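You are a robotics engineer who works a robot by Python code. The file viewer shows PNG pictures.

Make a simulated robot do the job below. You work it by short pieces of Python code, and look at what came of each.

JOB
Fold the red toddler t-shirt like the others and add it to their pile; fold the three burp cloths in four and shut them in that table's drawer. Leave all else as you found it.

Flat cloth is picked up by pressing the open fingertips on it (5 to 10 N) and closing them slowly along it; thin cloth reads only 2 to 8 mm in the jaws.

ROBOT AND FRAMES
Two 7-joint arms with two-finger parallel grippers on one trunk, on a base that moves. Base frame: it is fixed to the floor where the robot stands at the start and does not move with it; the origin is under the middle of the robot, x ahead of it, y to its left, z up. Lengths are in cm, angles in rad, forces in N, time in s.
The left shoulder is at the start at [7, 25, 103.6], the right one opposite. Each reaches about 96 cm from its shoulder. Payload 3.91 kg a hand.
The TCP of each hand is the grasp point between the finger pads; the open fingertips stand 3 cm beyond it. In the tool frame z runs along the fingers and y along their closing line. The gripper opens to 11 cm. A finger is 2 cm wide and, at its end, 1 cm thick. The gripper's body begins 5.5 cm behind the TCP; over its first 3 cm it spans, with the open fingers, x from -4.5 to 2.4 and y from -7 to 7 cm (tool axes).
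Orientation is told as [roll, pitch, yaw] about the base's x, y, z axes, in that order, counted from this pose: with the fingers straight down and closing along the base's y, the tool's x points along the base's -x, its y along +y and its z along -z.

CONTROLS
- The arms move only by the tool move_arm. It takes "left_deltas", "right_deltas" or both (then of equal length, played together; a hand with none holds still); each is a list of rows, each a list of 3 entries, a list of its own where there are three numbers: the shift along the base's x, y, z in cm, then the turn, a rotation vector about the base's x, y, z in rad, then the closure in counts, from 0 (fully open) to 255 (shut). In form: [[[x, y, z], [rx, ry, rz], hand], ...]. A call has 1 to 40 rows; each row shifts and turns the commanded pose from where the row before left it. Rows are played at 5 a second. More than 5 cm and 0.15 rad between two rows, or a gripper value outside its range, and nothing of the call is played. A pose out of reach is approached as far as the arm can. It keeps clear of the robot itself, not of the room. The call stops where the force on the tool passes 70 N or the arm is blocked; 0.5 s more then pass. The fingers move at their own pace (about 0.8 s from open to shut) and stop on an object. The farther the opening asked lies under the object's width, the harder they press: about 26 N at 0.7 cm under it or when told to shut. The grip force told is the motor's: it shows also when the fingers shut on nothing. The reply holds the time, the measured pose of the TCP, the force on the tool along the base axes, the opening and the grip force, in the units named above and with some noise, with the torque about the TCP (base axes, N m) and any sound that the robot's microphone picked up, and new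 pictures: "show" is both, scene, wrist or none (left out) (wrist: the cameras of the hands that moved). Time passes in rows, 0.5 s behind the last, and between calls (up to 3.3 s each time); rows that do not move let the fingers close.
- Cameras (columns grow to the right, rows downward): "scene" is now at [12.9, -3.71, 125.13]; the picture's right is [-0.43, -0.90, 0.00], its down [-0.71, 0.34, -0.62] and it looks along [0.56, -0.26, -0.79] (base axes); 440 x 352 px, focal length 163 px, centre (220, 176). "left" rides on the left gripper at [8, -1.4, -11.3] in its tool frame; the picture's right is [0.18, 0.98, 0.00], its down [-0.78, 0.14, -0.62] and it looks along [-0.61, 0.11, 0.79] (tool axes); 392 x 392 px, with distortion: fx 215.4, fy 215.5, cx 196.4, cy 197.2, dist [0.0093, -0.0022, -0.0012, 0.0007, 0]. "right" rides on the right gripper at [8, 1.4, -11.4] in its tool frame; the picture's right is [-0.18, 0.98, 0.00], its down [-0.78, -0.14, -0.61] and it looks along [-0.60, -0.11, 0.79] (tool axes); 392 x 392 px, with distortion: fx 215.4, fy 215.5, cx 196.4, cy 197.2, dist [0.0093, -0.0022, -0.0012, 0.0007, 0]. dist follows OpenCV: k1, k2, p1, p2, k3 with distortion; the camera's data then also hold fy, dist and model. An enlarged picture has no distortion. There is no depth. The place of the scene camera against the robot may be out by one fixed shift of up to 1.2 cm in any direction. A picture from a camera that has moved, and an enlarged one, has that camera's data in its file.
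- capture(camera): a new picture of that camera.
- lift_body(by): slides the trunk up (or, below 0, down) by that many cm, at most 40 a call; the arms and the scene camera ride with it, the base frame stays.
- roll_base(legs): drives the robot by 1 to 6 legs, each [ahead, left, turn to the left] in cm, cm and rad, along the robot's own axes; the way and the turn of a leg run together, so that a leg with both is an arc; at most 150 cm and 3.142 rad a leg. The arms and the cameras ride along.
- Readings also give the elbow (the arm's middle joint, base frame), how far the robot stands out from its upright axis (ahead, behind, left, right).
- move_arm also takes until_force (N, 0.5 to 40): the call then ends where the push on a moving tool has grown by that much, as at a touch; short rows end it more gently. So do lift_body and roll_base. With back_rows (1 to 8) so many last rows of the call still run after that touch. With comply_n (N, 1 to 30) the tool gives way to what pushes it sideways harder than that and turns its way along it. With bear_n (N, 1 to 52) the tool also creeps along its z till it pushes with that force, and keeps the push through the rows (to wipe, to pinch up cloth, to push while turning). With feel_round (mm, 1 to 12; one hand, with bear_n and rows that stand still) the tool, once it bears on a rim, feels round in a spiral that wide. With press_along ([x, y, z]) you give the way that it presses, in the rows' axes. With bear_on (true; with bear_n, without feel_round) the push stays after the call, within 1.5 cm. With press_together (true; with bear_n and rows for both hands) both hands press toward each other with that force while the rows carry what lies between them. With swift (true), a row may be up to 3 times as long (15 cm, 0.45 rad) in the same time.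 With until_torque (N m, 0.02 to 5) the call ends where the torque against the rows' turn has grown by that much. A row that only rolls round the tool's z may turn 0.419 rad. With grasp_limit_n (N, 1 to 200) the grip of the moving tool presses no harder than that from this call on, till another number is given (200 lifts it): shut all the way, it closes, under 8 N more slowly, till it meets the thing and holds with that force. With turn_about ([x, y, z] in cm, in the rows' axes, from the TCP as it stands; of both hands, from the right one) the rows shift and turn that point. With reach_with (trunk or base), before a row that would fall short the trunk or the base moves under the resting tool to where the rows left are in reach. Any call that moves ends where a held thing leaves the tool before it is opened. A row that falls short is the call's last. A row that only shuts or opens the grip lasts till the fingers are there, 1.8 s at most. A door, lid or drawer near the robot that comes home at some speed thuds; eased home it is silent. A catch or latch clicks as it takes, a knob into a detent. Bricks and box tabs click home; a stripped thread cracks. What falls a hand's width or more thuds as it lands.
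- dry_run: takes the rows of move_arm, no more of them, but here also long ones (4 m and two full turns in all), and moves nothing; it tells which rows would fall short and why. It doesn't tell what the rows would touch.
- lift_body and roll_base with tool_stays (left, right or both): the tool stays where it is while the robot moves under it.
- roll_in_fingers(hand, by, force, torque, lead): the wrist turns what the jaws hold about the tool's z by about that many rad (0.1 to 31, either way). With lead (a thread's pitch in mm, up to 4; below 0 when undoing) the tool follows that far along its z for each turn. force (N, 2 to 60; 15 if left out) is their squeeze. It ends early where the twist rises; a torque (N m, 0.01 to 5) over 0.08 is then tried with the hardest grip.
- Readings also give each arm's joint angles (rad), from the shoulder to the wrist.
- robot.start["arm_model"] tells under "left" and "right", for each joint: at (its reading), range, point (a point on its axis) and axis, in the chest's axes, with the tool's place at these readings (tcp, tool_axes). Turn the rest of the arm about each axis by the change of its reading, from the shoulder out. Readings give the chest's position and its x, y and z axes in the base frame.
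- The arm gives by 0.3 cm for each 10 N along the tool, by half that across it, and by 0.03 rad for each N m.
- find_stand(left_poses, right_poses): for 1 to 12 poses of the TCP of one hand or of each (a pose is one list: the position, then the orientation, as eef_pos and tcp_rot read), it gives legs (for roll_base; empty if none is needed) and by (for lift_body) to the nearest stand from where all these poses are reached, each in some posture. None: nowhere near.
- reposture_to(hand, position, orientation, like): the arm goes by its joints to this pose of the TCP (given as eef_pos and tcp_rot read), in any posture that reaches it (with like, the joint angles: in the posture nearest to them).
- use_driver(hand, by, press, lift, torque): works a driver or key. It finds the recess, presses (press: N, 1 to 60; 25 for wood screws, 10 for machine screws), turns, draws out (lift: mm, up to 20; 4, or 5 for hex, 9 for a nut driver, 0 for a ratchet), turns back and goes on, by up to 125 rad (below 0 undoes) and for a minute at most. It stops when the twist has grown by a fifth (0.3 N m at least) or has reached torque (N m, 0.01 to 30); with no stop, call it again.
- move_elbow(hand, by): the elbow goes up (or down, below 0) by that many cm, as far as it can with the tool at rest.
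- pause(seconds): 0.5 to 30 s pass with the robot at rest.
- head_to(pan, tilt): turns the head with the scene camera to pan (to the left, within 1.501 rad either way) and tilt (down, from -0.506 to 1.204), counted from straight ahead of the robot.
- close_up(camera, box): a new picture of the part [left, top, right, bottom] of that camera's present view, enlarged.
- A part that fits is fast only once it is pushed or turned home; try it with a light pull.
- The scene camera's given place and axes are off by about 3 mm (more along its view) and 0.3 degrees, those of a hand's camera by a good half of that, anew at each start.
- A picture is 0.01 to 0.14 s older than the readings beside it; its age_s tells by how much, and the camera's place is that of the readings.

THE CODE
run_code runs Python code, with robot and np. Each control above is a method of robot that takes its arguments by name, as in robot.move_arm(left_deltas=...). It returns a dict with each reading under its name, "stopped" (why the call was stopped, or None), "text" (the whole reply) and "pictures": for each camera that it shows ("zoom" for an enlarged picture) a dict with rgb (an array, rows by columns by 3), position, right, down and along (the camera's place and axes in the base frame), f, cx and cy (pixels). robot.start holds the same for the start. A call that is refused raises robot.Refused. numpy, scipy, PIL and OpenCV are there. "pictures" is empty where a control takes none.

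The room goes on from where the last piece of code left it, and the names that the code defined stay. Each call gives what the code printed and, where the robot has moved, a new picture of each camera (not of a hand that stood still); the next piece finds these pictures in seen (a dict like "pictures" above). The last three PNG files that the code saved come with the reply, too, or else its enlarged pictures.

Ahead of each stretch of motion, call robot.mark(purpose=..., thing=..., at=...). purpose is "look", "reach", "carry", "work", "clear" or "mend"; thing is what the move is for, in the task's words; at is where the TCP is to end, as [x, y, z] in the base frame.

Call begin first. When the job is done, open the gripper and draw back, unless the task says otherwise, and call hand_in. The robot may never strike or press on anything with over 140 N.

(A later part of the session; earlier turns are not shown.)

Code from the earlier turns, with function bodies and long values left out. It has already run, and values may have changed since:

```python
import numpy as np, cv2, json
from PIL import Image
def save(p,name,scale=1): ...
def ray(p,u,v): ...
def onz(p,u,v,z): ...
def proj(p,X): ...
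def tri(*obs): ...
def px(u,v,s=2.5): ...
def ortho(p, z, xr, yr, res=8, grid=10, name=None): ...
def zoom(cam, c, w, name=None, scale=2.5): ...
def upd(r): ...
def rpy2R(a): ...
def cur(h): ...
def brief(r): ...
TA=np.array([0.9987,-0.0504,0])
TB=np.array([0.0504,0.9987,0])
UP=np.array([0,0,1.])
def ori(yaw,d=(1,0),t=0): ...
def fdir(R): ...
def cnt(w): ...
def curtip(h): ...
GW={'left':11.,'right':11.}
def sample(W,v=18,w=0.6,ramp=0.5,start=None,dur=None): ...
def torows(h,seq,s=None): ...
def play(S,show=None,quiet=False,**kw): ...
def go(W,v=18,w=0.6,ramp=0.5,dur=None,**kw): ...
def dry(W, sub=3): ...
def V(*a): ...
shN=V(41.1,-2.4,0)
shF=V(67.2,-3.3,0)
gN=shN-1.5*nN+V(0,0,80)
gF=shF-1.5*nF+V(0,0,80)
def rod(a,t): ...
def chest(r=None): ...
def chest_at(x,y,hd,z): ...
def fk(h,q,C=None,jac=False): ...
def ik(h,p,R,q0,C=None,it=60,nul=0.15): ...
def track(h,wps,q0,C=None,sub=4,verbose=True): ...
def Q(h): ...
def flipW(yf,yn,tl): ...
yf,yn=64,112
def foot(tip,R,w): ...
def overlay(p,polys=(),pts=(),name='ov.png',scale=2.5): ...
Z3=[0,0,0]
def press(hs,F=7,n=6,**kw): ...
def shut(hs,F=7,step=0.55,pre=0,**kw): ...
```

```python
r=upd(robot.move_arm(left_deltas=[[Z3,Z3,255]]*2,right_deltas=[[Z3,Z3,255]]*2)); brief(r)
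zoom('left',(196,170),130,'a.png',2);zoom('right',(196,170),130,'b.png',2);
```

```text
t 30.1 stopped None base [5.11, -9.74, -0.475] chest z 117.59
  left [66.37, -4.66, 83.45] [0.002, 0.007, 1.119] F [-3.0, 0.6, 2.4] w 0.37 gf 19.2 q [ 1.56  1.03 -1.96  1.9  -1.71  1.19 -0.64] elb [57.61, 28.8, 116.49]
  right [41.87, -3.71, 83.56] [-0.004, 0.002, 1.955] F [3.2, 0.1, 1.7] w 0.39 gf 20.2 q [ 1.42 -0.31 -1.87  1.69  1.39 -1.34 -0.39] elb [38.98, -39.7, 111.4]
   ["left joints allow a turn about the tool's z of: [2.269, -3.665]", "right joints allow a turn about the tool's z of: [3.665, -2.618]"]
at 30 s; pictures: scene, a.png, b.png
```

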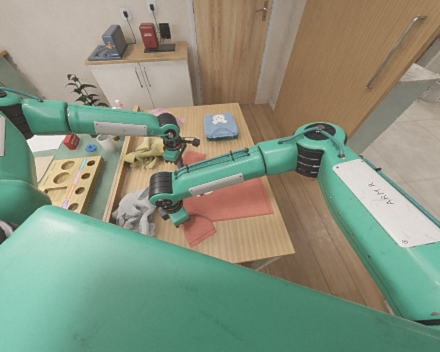

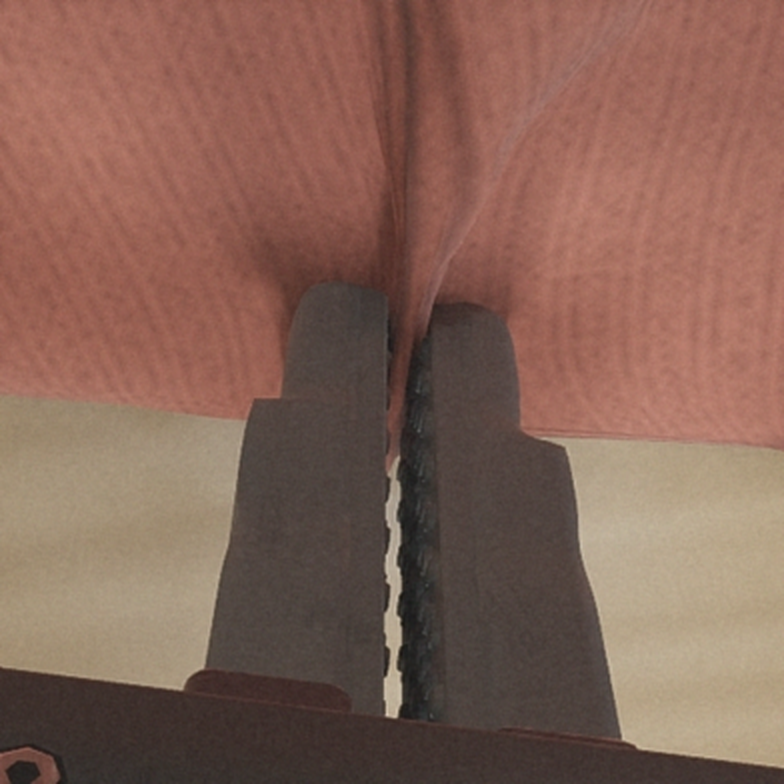

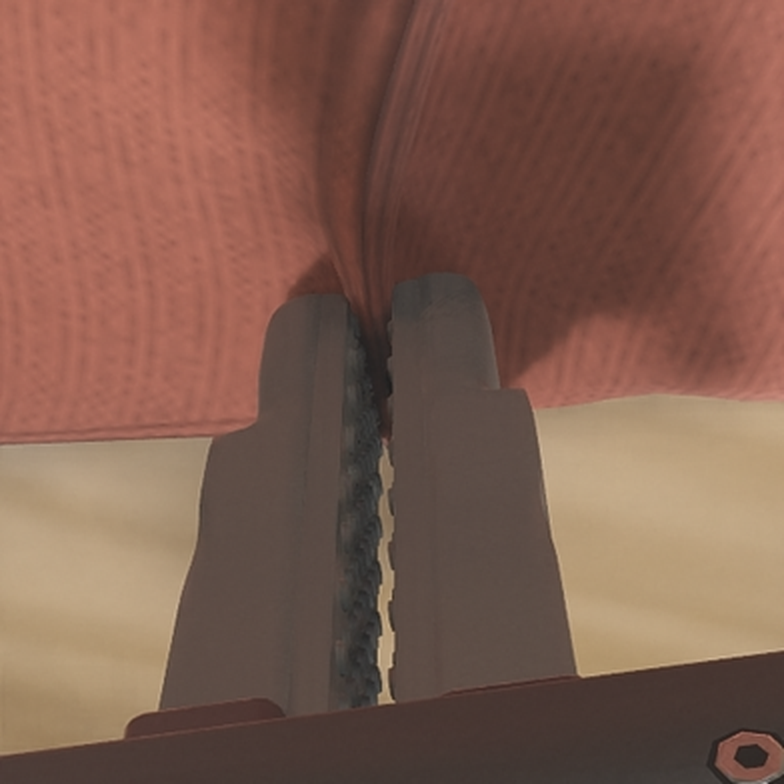

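```python
def pair(c,half,z): 
    c=V(c[0],c[1],z); return c+half*TA,c-half*TA
f1,n1=pair((54.1,-4.2),11.0,85); f2,n2=pair((54,-2.5),10.9,104); f3,n3=pair((53.9,0.5),10.9,122)
W={'left':[(f1,None,0),(f2,None,0),(f3,None,0)],'right':[(n1,None,0),(n2,ori(yn,TB,8),0),(n3,ori(yn,TB,18),0)]}
f4,n4=pair((52.9,-19),10.9,104); f5,n5=pair((52,-36.5),10.9,81.5)
dry({'left':W['left']+[(f4,ori(yf,TB,15),0),(f5,ori(yf,TB,32),0)],'right':W['right']+[(n4,ori(yn,TB,25),0),(n5,ori(yn,TB,35),0)]})
robot.mark(purpose='work',thing='turn the red t-shirt face down',at=(n3+3*UP).tolist())
r=go(W,v=14)
```

```text
every row is in reach
t 34.2 stopped None base [5.11, -9.73, -0.475] chest z 117.64
  left [64.84, -0.05, 124.92] [0.0, 0.007, 1.12] F [0.2, 0.5, 0.0] w 0.35 gf 19.1 q [ 2.19  1.08 -1.63  1.83 -1.15  1.95 -0.73] elb [53.29, 32.2, 129.49]
  right [42.91, 0.23, 124.74] [-0.133, -0.278, 1.974] F [0.0, 0.4, -1.1] w 0.37 gf 20.2 q [ 1.9  -0.27 -1.14  1.56  1.91 -1.58 -0.47] elb [37.19, -40.31, 130.91]
   ["left joints allow a turn about the tool's z of: [2.269, -3.84]", "right joints allow a turn about the tool's z of: [4.014, -2.443]"]
at 34 s; pictures: scene, right, left
```

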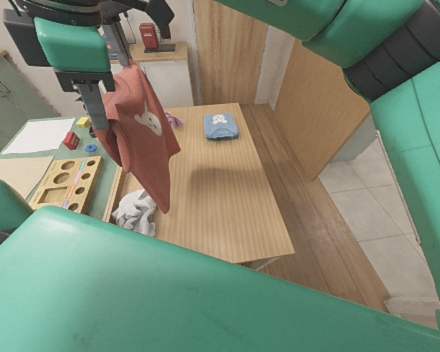

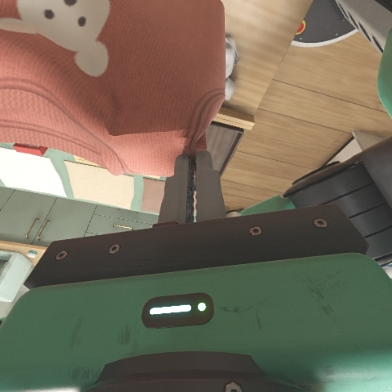

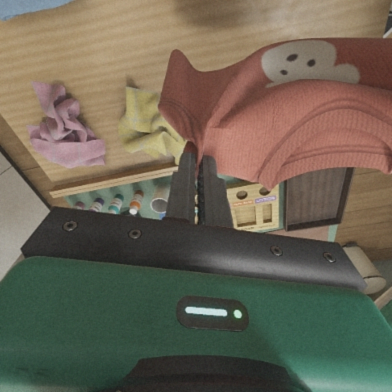

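```python
zh=zoom('scene',(150,145),220,'a.png',2.5)
zcl=zoom('left',(100,120),190,'b.png',2.5)
```

```text
at 36 s; pictures: a.png, b.png
```

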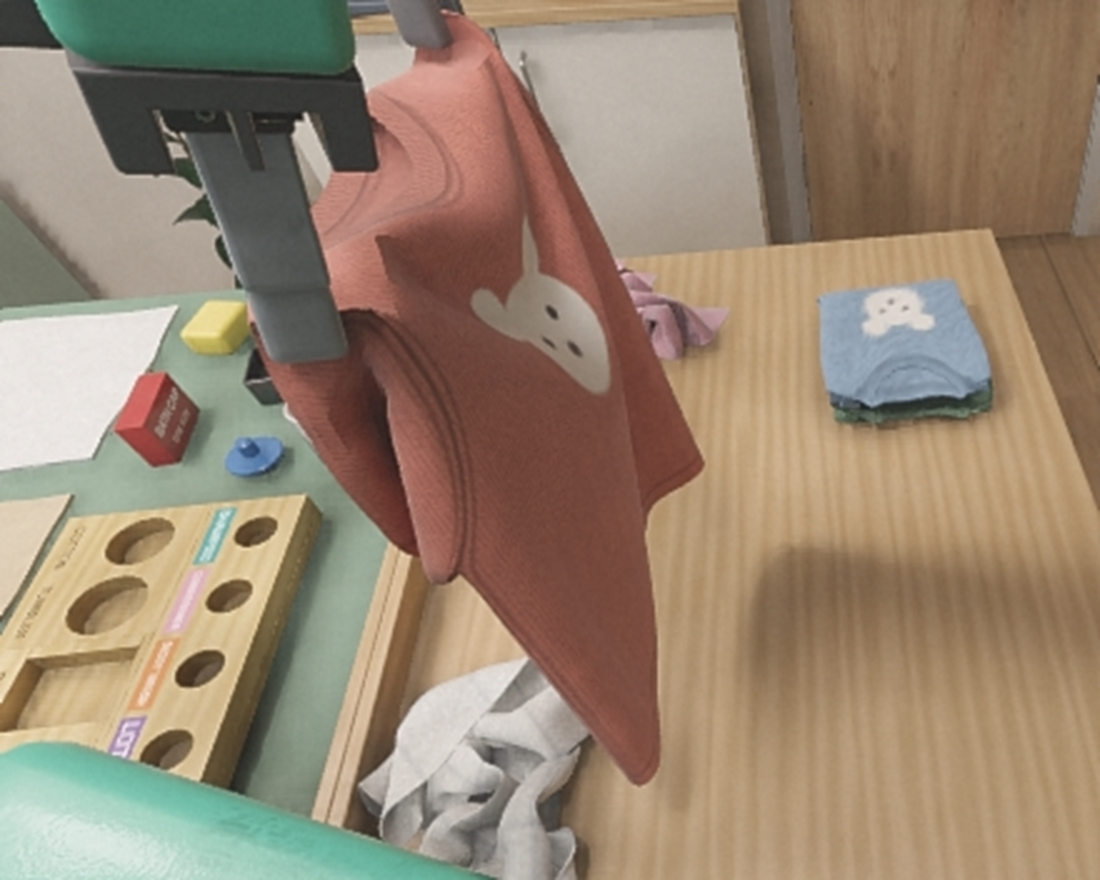

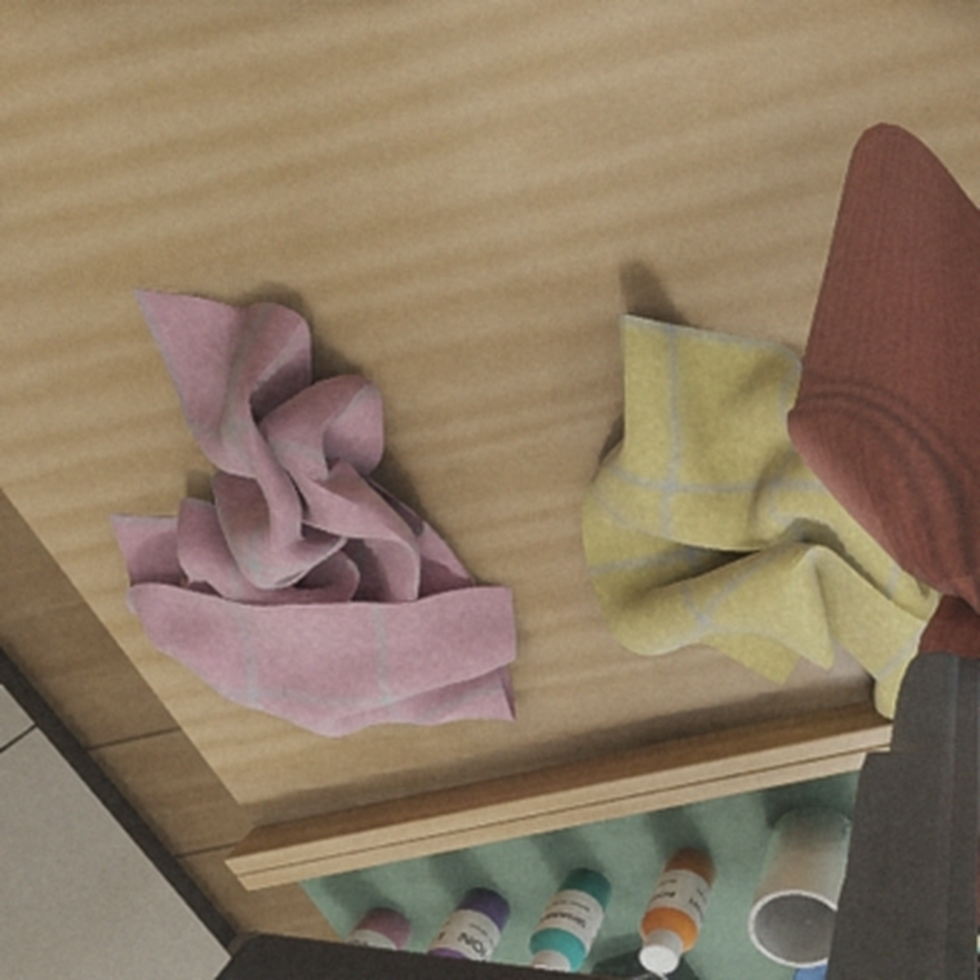

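```python
print(tri((zh,*px(702,466)),(zcl,*px(885,124))))
for zz in (83,85,87): print(zz,onz(zh,*px(645,783),zz),onz(zh,*px(702,466),zz))
```

```text
(array([66.69, -6.5 , 91.02]), [0.33, 0.33])
83 [43.85  0.11 83.  ] [74.96 -5.71 83.  ]
85 [42.91 -0.38 85.  ] [72.9  -5.99 85.  ]
87 [41.98 -0.87 87.  ] [70.85 -6.27 87.  ]
at 36 s; pictures: none, as the robot has not moved
```

```python
pts=[((54,2.0),119,10.9,0,18),((53.8,-2.5),115,10.9,3,20),((53.2,-14),108,11.1,12,24),((52.7,-25),98,11.3,20,29),((52.3,-32.5),88,11.4,27,33),((52.0,-37),81.5,11.4,32,35)]
W={'left':[],'right':[]}
for c,zz,hf,tl,tr in pts:
    f,n=pair(c,hf,zz); W['left'].append((f,ori(yf,TB,tl),0)); W['right'].append((n,ori(yn,TB,tr),0))
robot.mark(purpose='work',thing='turn the red t-shirt face down',at=(n+3*UP).tolist())
r=go(W,v=18)
zoom('scene',(225,190),200,'a.png',2.5);
```

```text
t 40.9 stopped None base [5.11, -9.73, -0.477] chest z 117.59
  left [63.28, -39.16, 84.06] [0.246, -0.509, 1.05] F [-0.7, 0.2, 1.5] w 0.35 gf 19.1 q [ 1.47 -0.14 -1.99  0.78 -1.48  1.76 -0.64] elb [54.0, -15.12, 112.9]
  right [40.49, -38.29, 84.04] [-0.286, -0.551, 2.038] F [0.9, 1.0, 0.0] w 0.35 gf 20.0 q [ 1.04  0.79 -1.41  1.97  1.64 -1.12 -1.4 ] elb [9.99, -70.88, 102.88]
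   ["left joints allow a turn about the tool's z of: [2.269, -3.665]", "right joints allow a turn about the tool's z of: [4.363, -1.571]"]
at 41 s; pictures: scene, right, left, a.png
```

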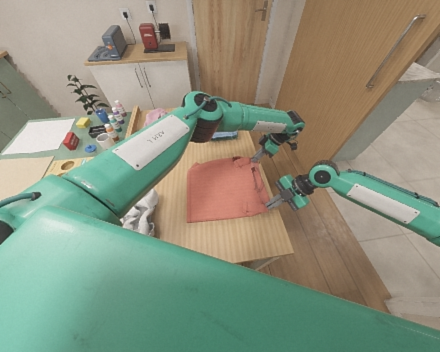

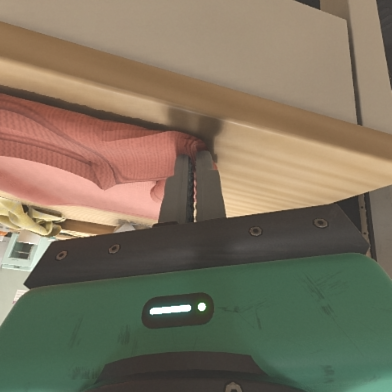

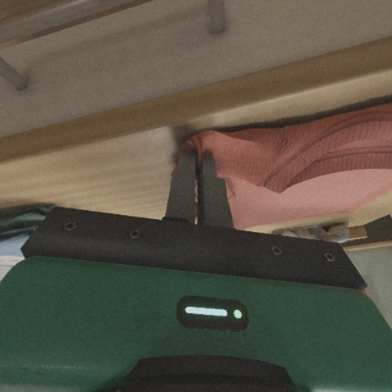

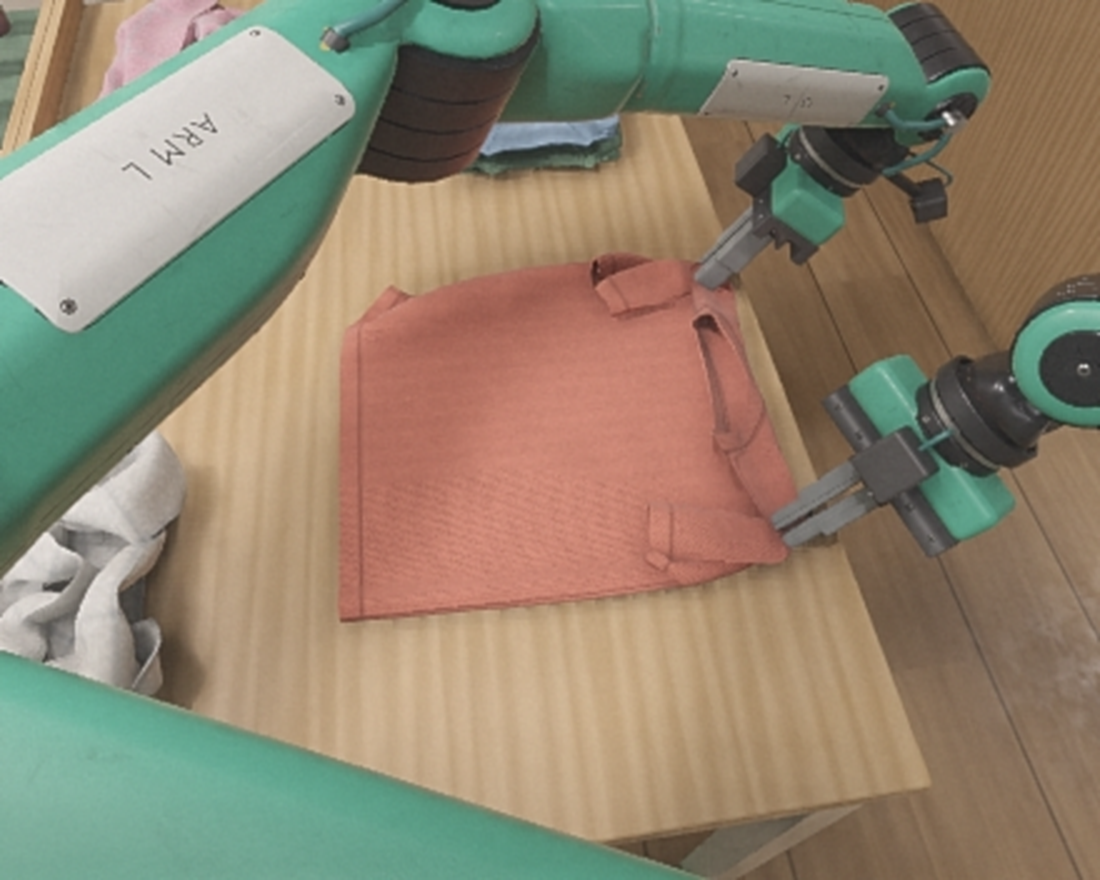

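```python
robot.mark(purpose='clear',thing='red t-shirt',at=[40,-47,95])
W={'left':[],'right':[]}
for c,zz,hf,g in [((52,-37.3),81.3,12.0,2.2),((51.9,-40),81.3,12.4,3.5),((51.8,-42),82.5,12.6,3.5),((51.8,-41),90,13,4)]:
    f,n=pair(c,hf,zz); tl=32 if zz<85 else 15
    W['left'].append((f,ori(yf,TB,tl),g)); W['right'].append((n,ori(yn,TB,35 if zz<85 else 20),g))
W['left'][1]=(W['left'][1][0],ori(yf,TB,28),3.5); W['left'][2]=(W['left'][2][0],ori(yf,TB,24),3.5)
dry(W)
r=go(W,v=8)
zz1=zoom('scene',(228,190),140,'a.png',2.5);
```

```text
every row is in reach
t 44.5 stopped None base [5.11, -9.73, -0.475] chest z 117.55
  left [64.79, -42.43, 92.87] [0.101, -0.243, 1.105] F [0.2, 0.2, 0.0] w 4.07 gf 0.0 q [ 1.61 -0.02 -1.85  0.96 -1.43  1.62 -0.6 ] elb [56.92, -11.31, 118.6]
  right [38.85, -41.26, 92.8] [-0.152, -0.318, 1.976] F [0.0, 0.4, -0.9] w 4.07 gf 0.1 q [ 1.25  0.83 -1.39  2.13  1.58 -1.37 -1.17] elb [11.01, -72.61, 108.91]
   ["left joints allow a turn about the tool's z of: [2.269, -3.665]", "right joints allow a turn about the tool's z of: [4.189, -1.745]"]
at 45 s; pictures: scene, right, left, a.png
```

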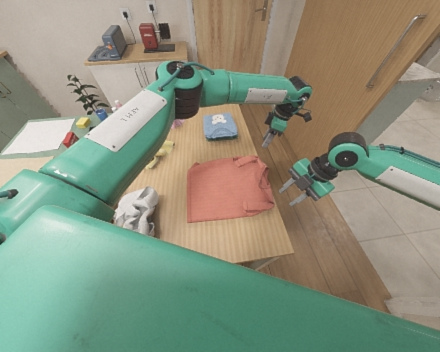

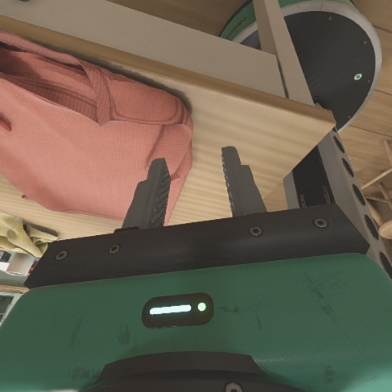

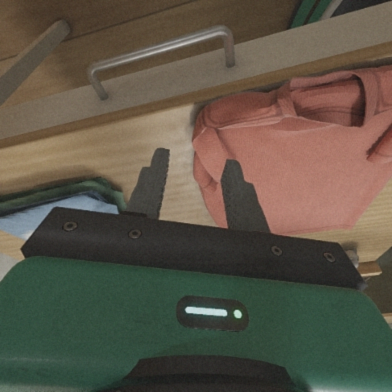

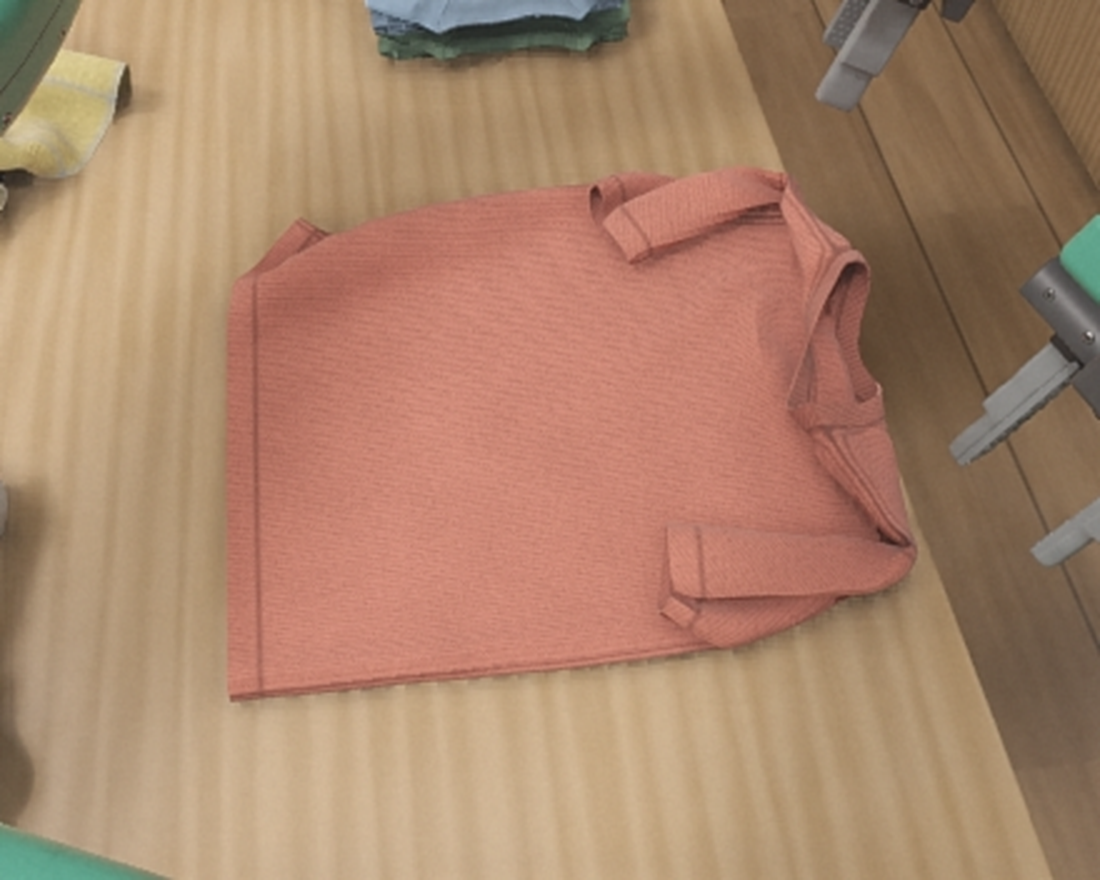

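```python
B2=dict(seen)
ortho(zz1,80.5,(25,80),(-50,8),res=16,grid=5,name='o1.png')
za=zoom('left',(290,150),200,'a.png');zb=zoom('right',(105,120),210,'b.png')
zhd=zoom('left',(160,80),170)
```

```text
at 45 s; pictures: o1.png, a.png, b.png
```

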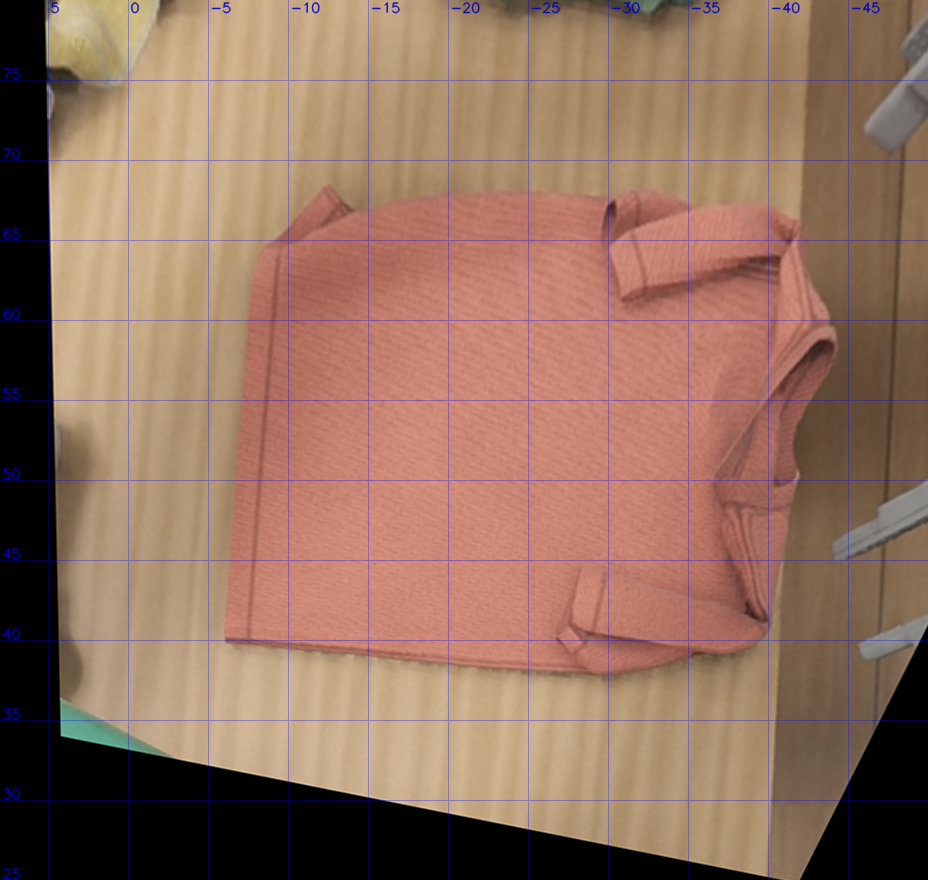

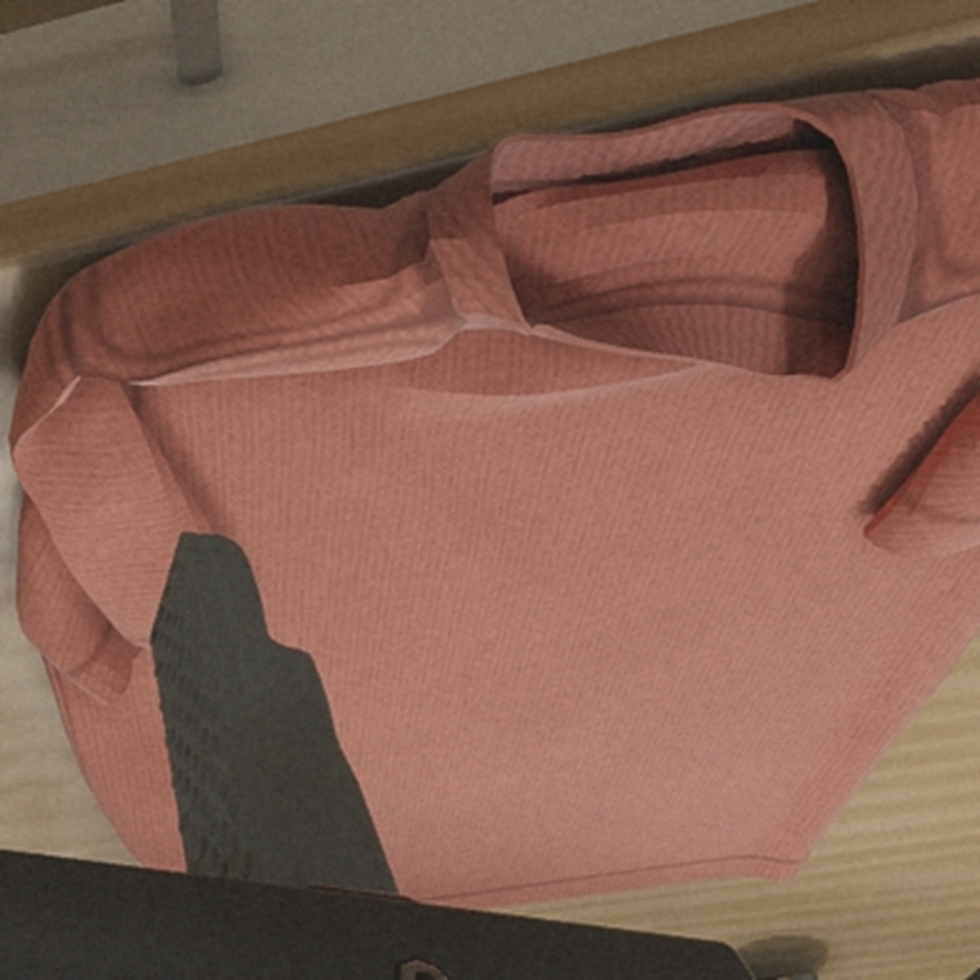

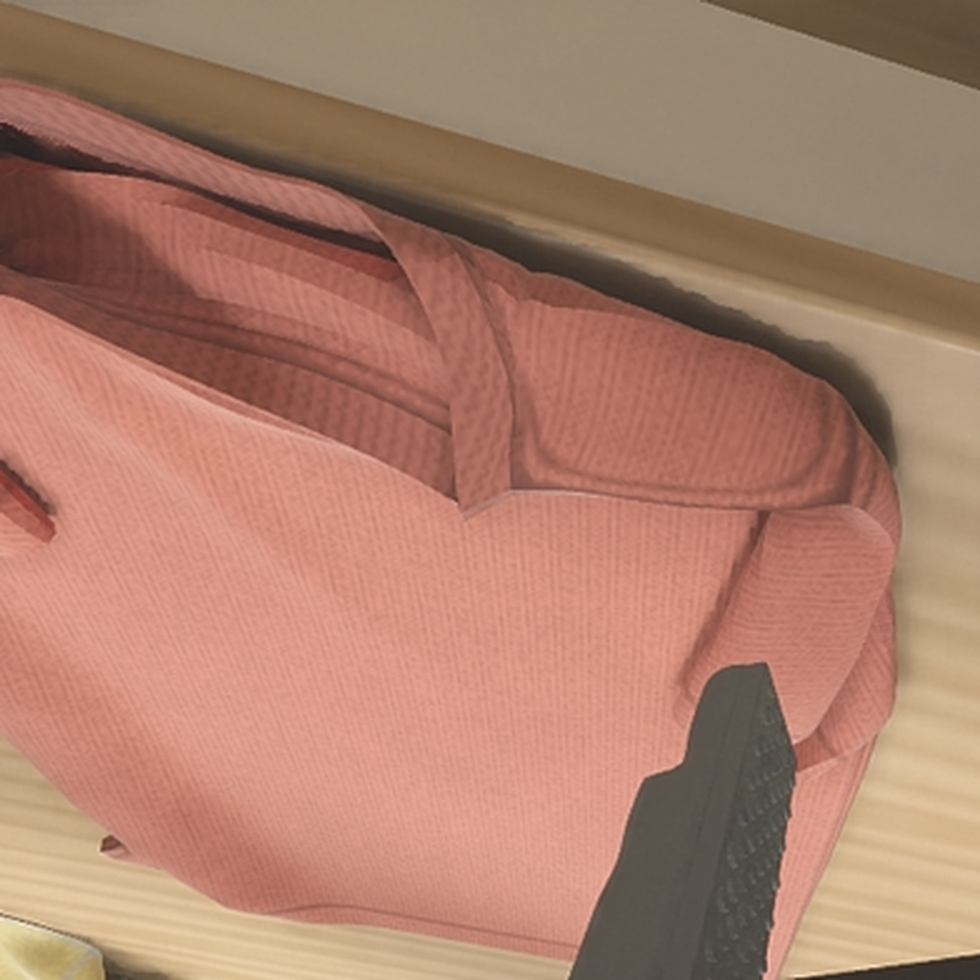

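```python
print('near cuff top',tri((zz1,*px(667,527)),(za,*px(866,527))))
print('far cuff top',tri((zz1,*px(634,263)),(zb,*px(53,540))))
print('near collar tip',tri((zz1,*px(789,407)),(za,*px(842,378)),(zb,*px(465,518))))
print('far collar tip',tri((zz1,*px(862,262)),(za,*px(532,332))))
print('near sleeve fold at cuff',tri((zz1,*px(675,596)),(zb,*px(800,742))))
print('far sleeve fold at cuff',tri((zz1,*px(603,221)),(za,*px(145,645))))
print('hem corner far',tri((zz1,*px(302,219)),(zb,*px(100,852))))
print('far shoulder',tri((zz1,*px(785,176)),(za,*px(80,378))))
c=proj(B2['scene'],[42,-32,81])[0]; zn=zoom('scene',c,60,'a.png')
c=proj(B2['scene'],[64,-34,81])[0]; zf=zoom('scene',c,60,'b.png')
c=proj(B2['scene'],[66,-12,81])[0]; zc=zoom('scene',c,60,'c.png')
```

```text
near cuff top (array([ 44.44, -27.87,  81.36]), [0.4, 0.4])
far cuff top (array([ 60.38, -30.74,  81.92]), [0.2, 0.2])
near collar tip (array([ 48.68, -35.54,  83.47]), [0.23, 0.25, 0.27])
far collar tip (array([ 55.55, -40.87,  85.88]), [0.76, 0.76])
near sleeve fold at cuff (array([ 40.71, -27.44,  81.44]), [0.22, 0.22])
far sleeve fold at cuff (array([ 64.08, -29.73,  81.63]), [0.3, 0.3])
hem corner far (array([ 67.46, -12.7 ,  81.91]), [0.29, 0.29])
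far shoulder (array([ 63.69, -40.31,  83.57]), [0.28, 0.28])
at 45 s; pictures: a.png, b.png, c.png
```

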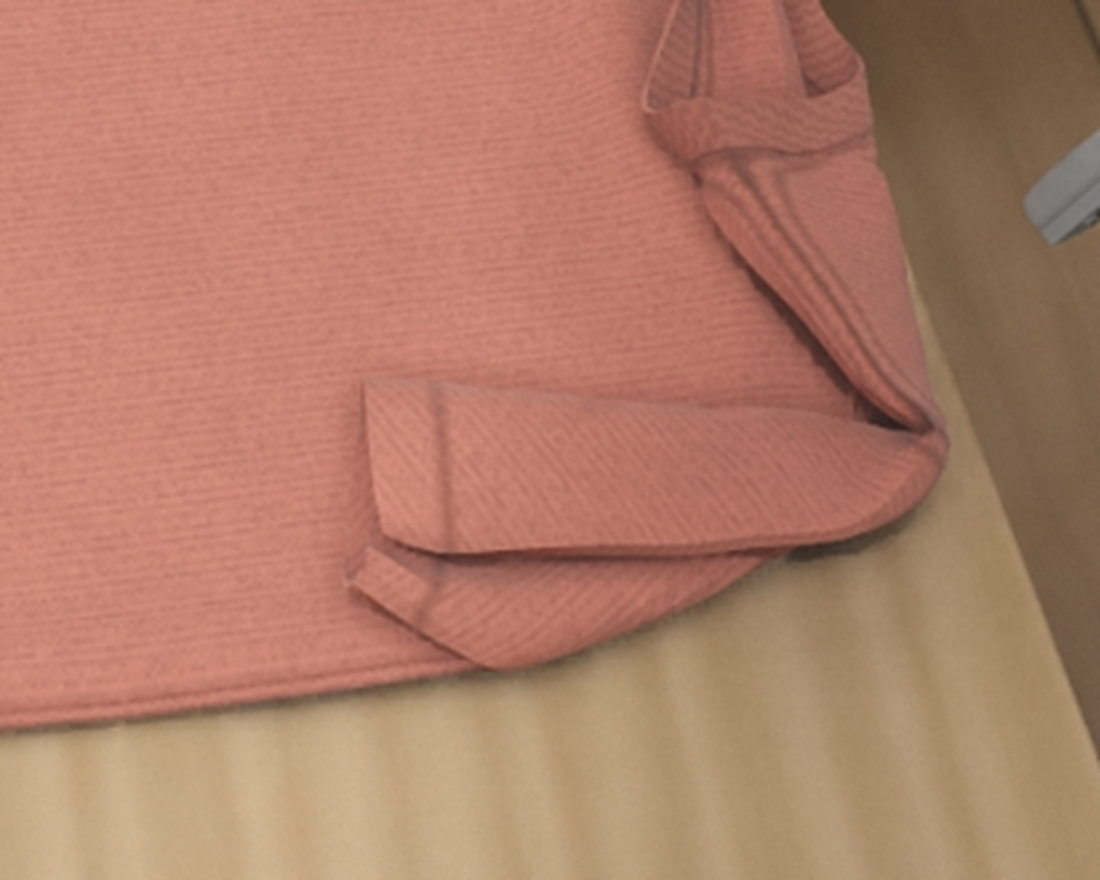

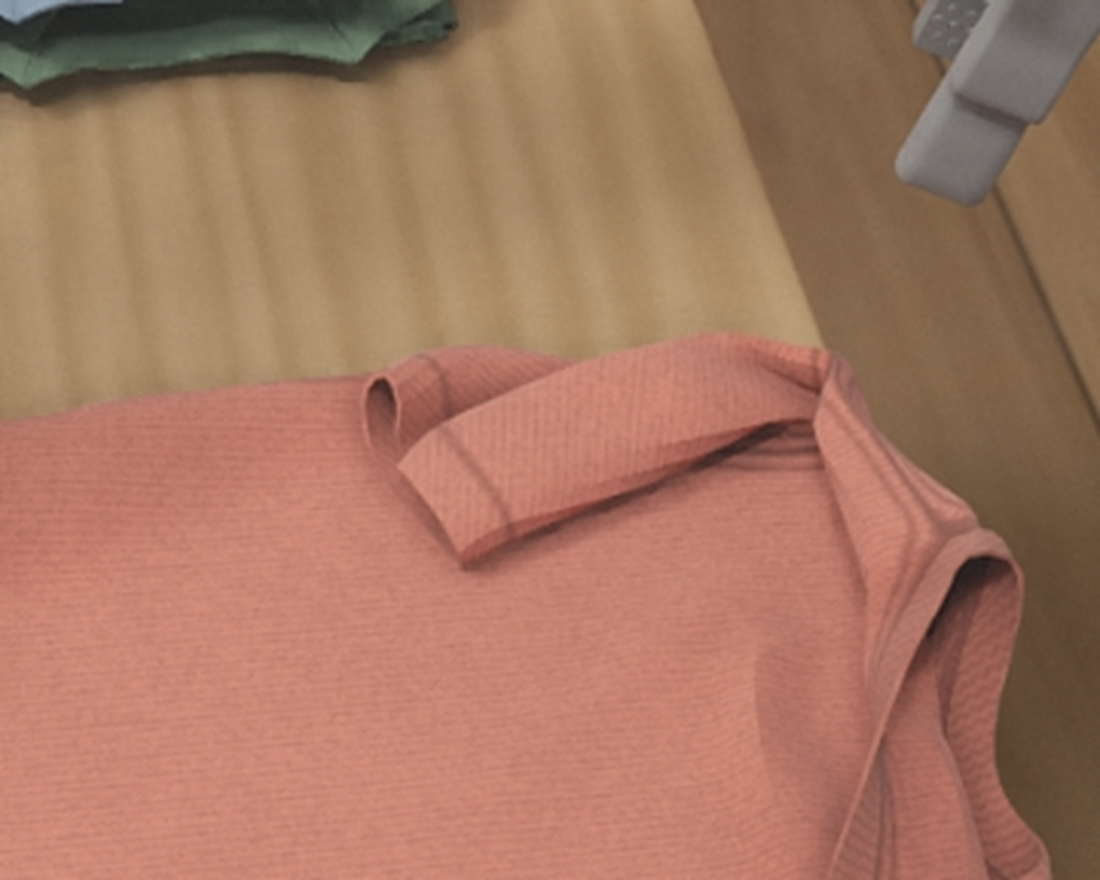

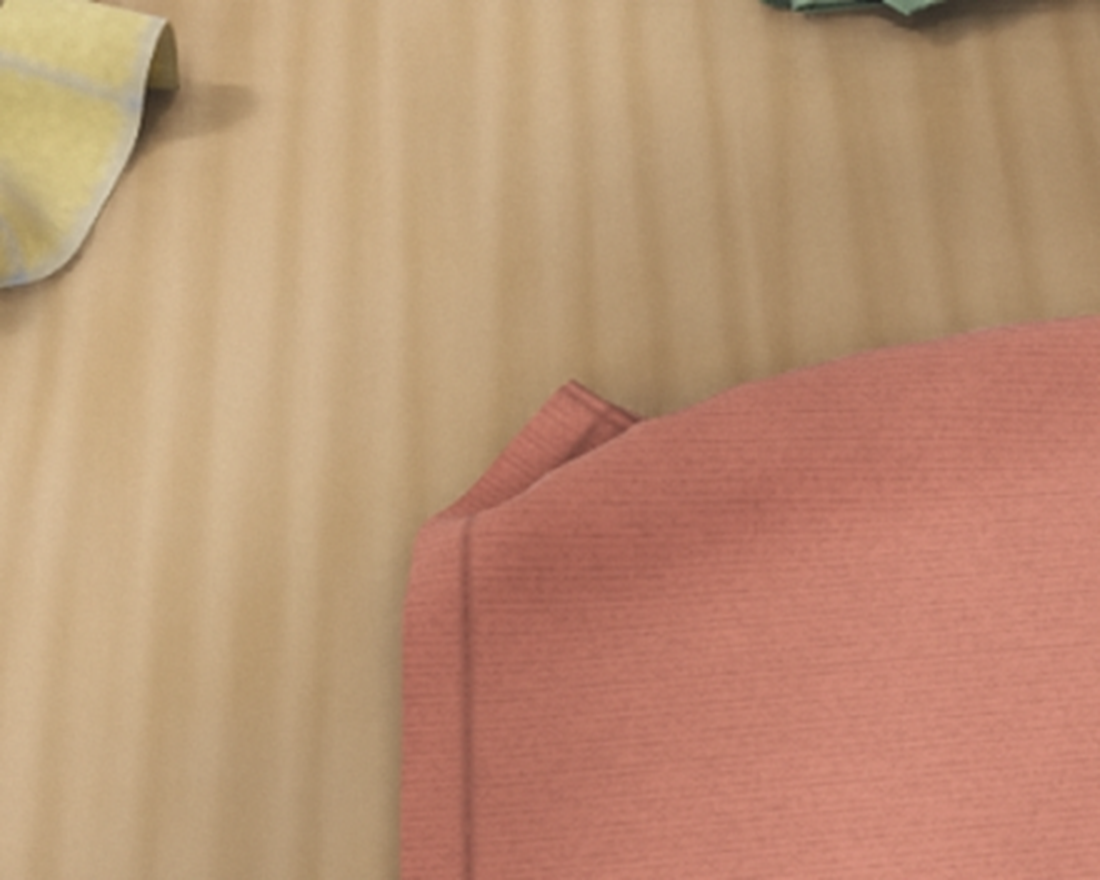

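```python
sL=V(62.3,-33.3,0); sR=V(42.5,-30.9,0)
W={'left':[(sL+V(0.5,-2,88),ori(35),3.4),(sL+82.3*UP,ori(14),3.4)],'right':[(sR+V(-1,-3,88),ori(30),3.4),(sR+82.3*UP,ori(-12),3.4)]}
dry({'left':W['left']+[(V(75,-36,80.5),ori(25),3)],'right':W['right']+[(V(30,-32,80.5),ori(-30),3)]})
robot.mark(purpose='mend',thing='smooth out the rolled sleeves',at=(sR+84*UP).tolist())
r=go(W,v=12,w=0.7)
overlay(robot.capture(camera='left')['pictures']['left'],foot(sL+81.5*UP,ori(14),3.4),name='a.png',scale=2)
overlay(robot.capture(camera='right')['pictures']['right'],foot(sR+81.3*UP,ori(-12),3.4),name='b.png',scale=2)
```

```text
every row is in reach
t 49.4 stopped None base [5.11, -9.73, -0.475] chest z 117.54
  left [62.31, -33.34, 85.28] [0.001, 0.002, 0.25] F [0.1, -0.1, 0.3] w 3.45 gf 0.1 q [ 1.53  0.35 -1.86  1.49 -1.58  1.27 -1.26] elb [62.02, 2.3, 115.58]
  right [42.46, -30.9, 85.22] [-0.002, 0.005, -0.205] F [-0.2, -0.1, 0.0] w 3.45 gf 0.1 q [ 1.15  0.39 -1.5   2.01  1.18 -1.65  1.32] elb [24.11, -62.91, 102.31]
   ["left joints allow a turn about the tool's z of: [1.571, -4.189]", "right joints allow a turn about the tool's z of: [1.92, -4.363]"]
at 49 s; pictures: scene, right, left, a.png, b.png
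```

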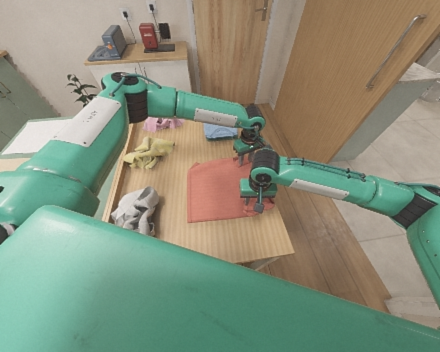

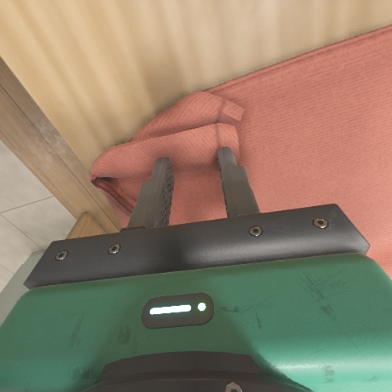

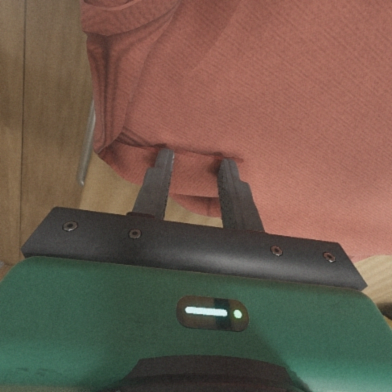

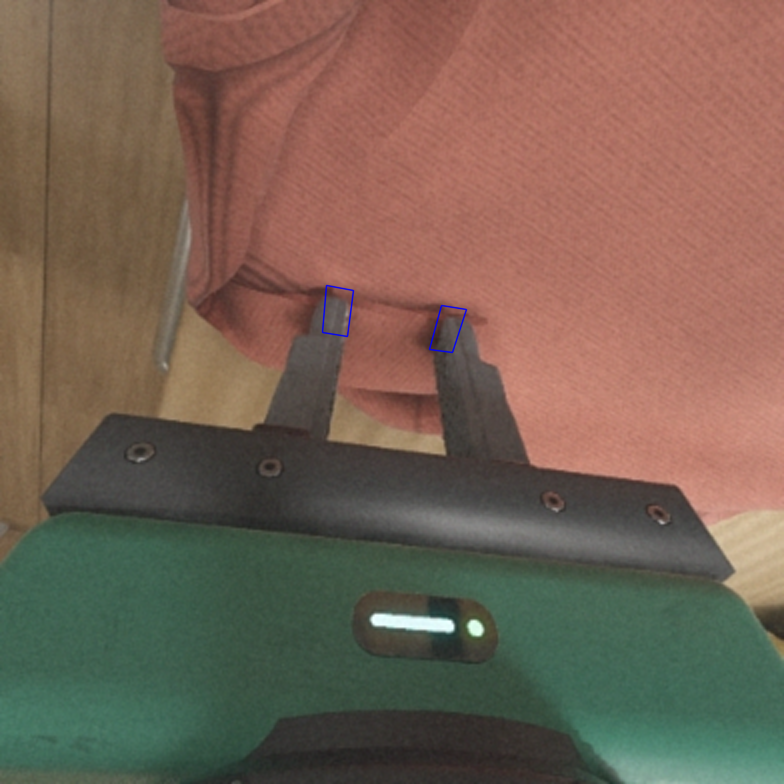

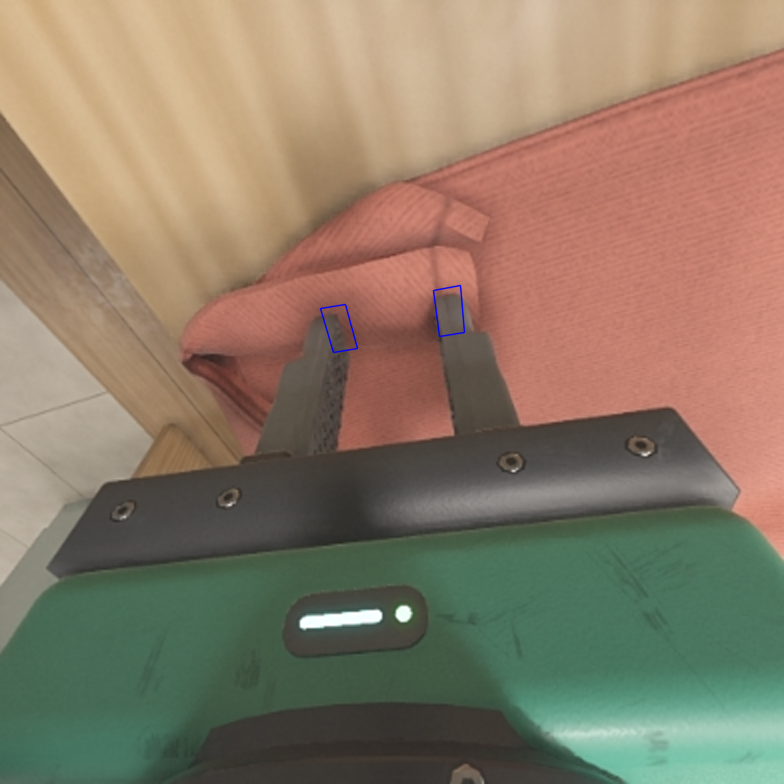

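```python
r=press(['left'],F=7,n=8,bear_on=True)
r=press(['right'],F=2.5,n=10)
p,R=curtip('right')
robot.mark(purpose='mend',thing='smooth out the near sleeve',at=[31.5,-32,83.5])
r=go({'right':[(V(31.5,-31.8,p[2]),ori(-26),3.4)]},v=4,bear_n=2.5)
zoom('right',(196,150),230,'a.png',2);
```

```text
t 51.3 stopped None base [5.12, -9.73, -0.475] chest z 117.54
  left [62.25, -33.3, 83.79] [0.003, 0.0, 0.25] F [0.9, 1.3, 7.3] w 3.45 gf 0.0 q [ 1.51  0.34 -1.87  1.48 -1.6   1.25 -1.27] elb [61.9, 2.0, 114.7]
  right [42.44, -30.88, 85.26] [-0.004, 0.005, -0.205] F [-0.1, 0.0, 0.1] w 3.45 gf 0.1 q [ 1.15  0.4  -1.5   2.01  1.18 -1.65  1.31] elb [24.11, -62.98, 102.32]
   ["left joints allow a turn about the tool's z of: [1.571, -4.189]"]
t 53.6 stopped None base [5.11, -9.73, -0.475] chest z 117.57
  left [62.25, -33.3, 83.8] [0.003, 0.0, 0.25] F [0.7, 1.3, 6.6] w 3.45 gf 0.0 q [ 1.51  0.34 -1.87  1.48 -1.6   1.25 -1.26] elb [61.79, 2.01, 114.71]
  right [42.43, -30.92, 84.46] [-0.004, 0.005, -0.205] F [0.2, 0.2, -0.2] w 3.45 gf 0.2 q [ 1.14  0.4  -1.51  2.    1.17 -1.64  1.31] elb [23.91, -62.9, 101.9]
   ["right joints allow a turn about the tool's z of: [1.92, -4.363]"]
t 57.5 stopped None base [5.11, -9.73, -0.475] chest z 117.57
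  left [62.25, -33.31, 83.8] [0.003, 0.0, 0.25] F [0.7, 1.7, 6.7] w 3.45 gf 0.1 q [ 1.51  0.34 -1.87  1.47 -1.6   1.25 -1.27] elb [61.79, 2.01, 114.71]
  right [31.56, -31.81, 83.46] [0.005, -0.002, -0.452] F [0.3, 0.3, 0.1] w 3.47 gf 0.2 q [ 1.01  0.55 -1.53  2.31  1.04 -1.69  1.69] elb [17.4, -65.89, 99.09]
   ["right joints allow a turn about the tool's z of: [1.571, -5.236]"]
at 58 s; pictures: scene, right, left, a.png
```

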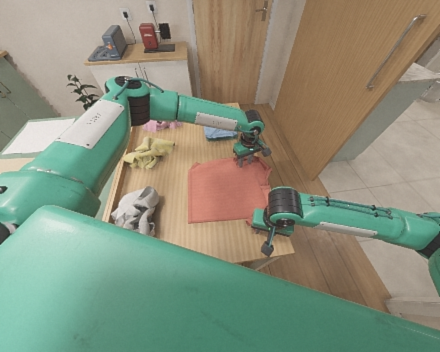

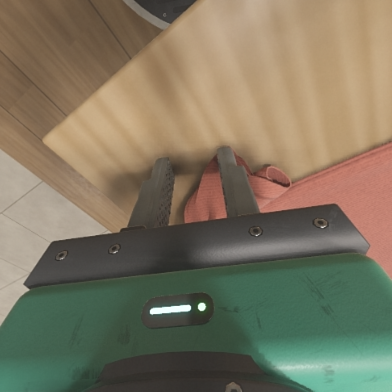

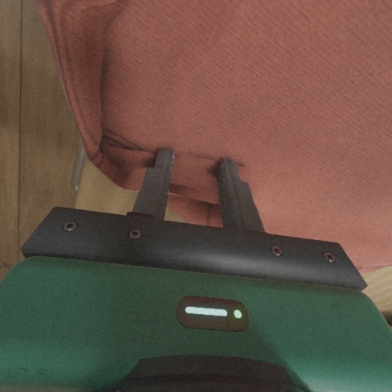

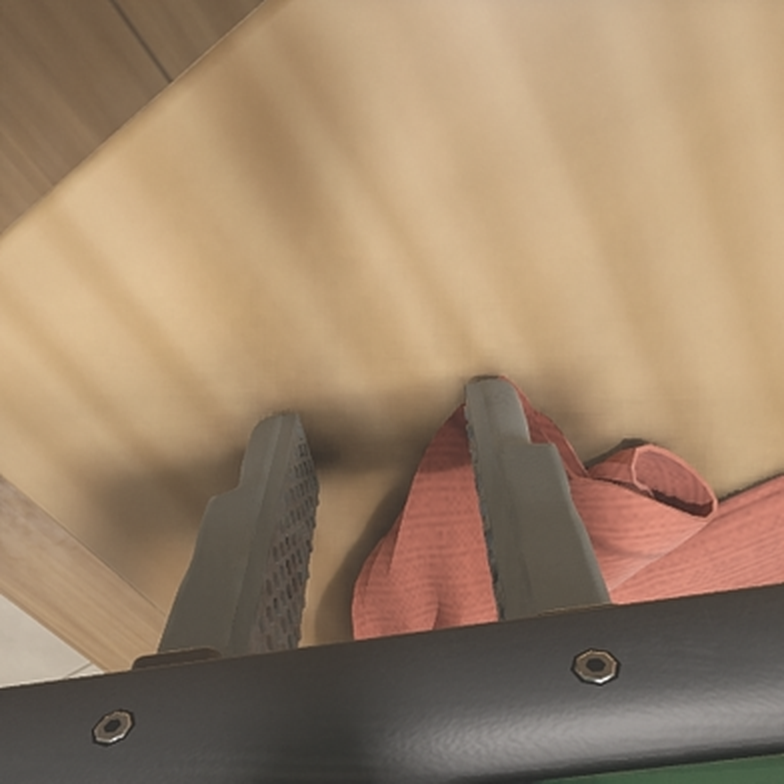

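```python
c=proj(seen['scene'],[42,-32,81])[0]; zn=zoom('scene',c,100,'a.png')
zoom('left',(120,100),200,'b.png',2);
```

```text
at 58 s; pictures: a.png, b.png
```

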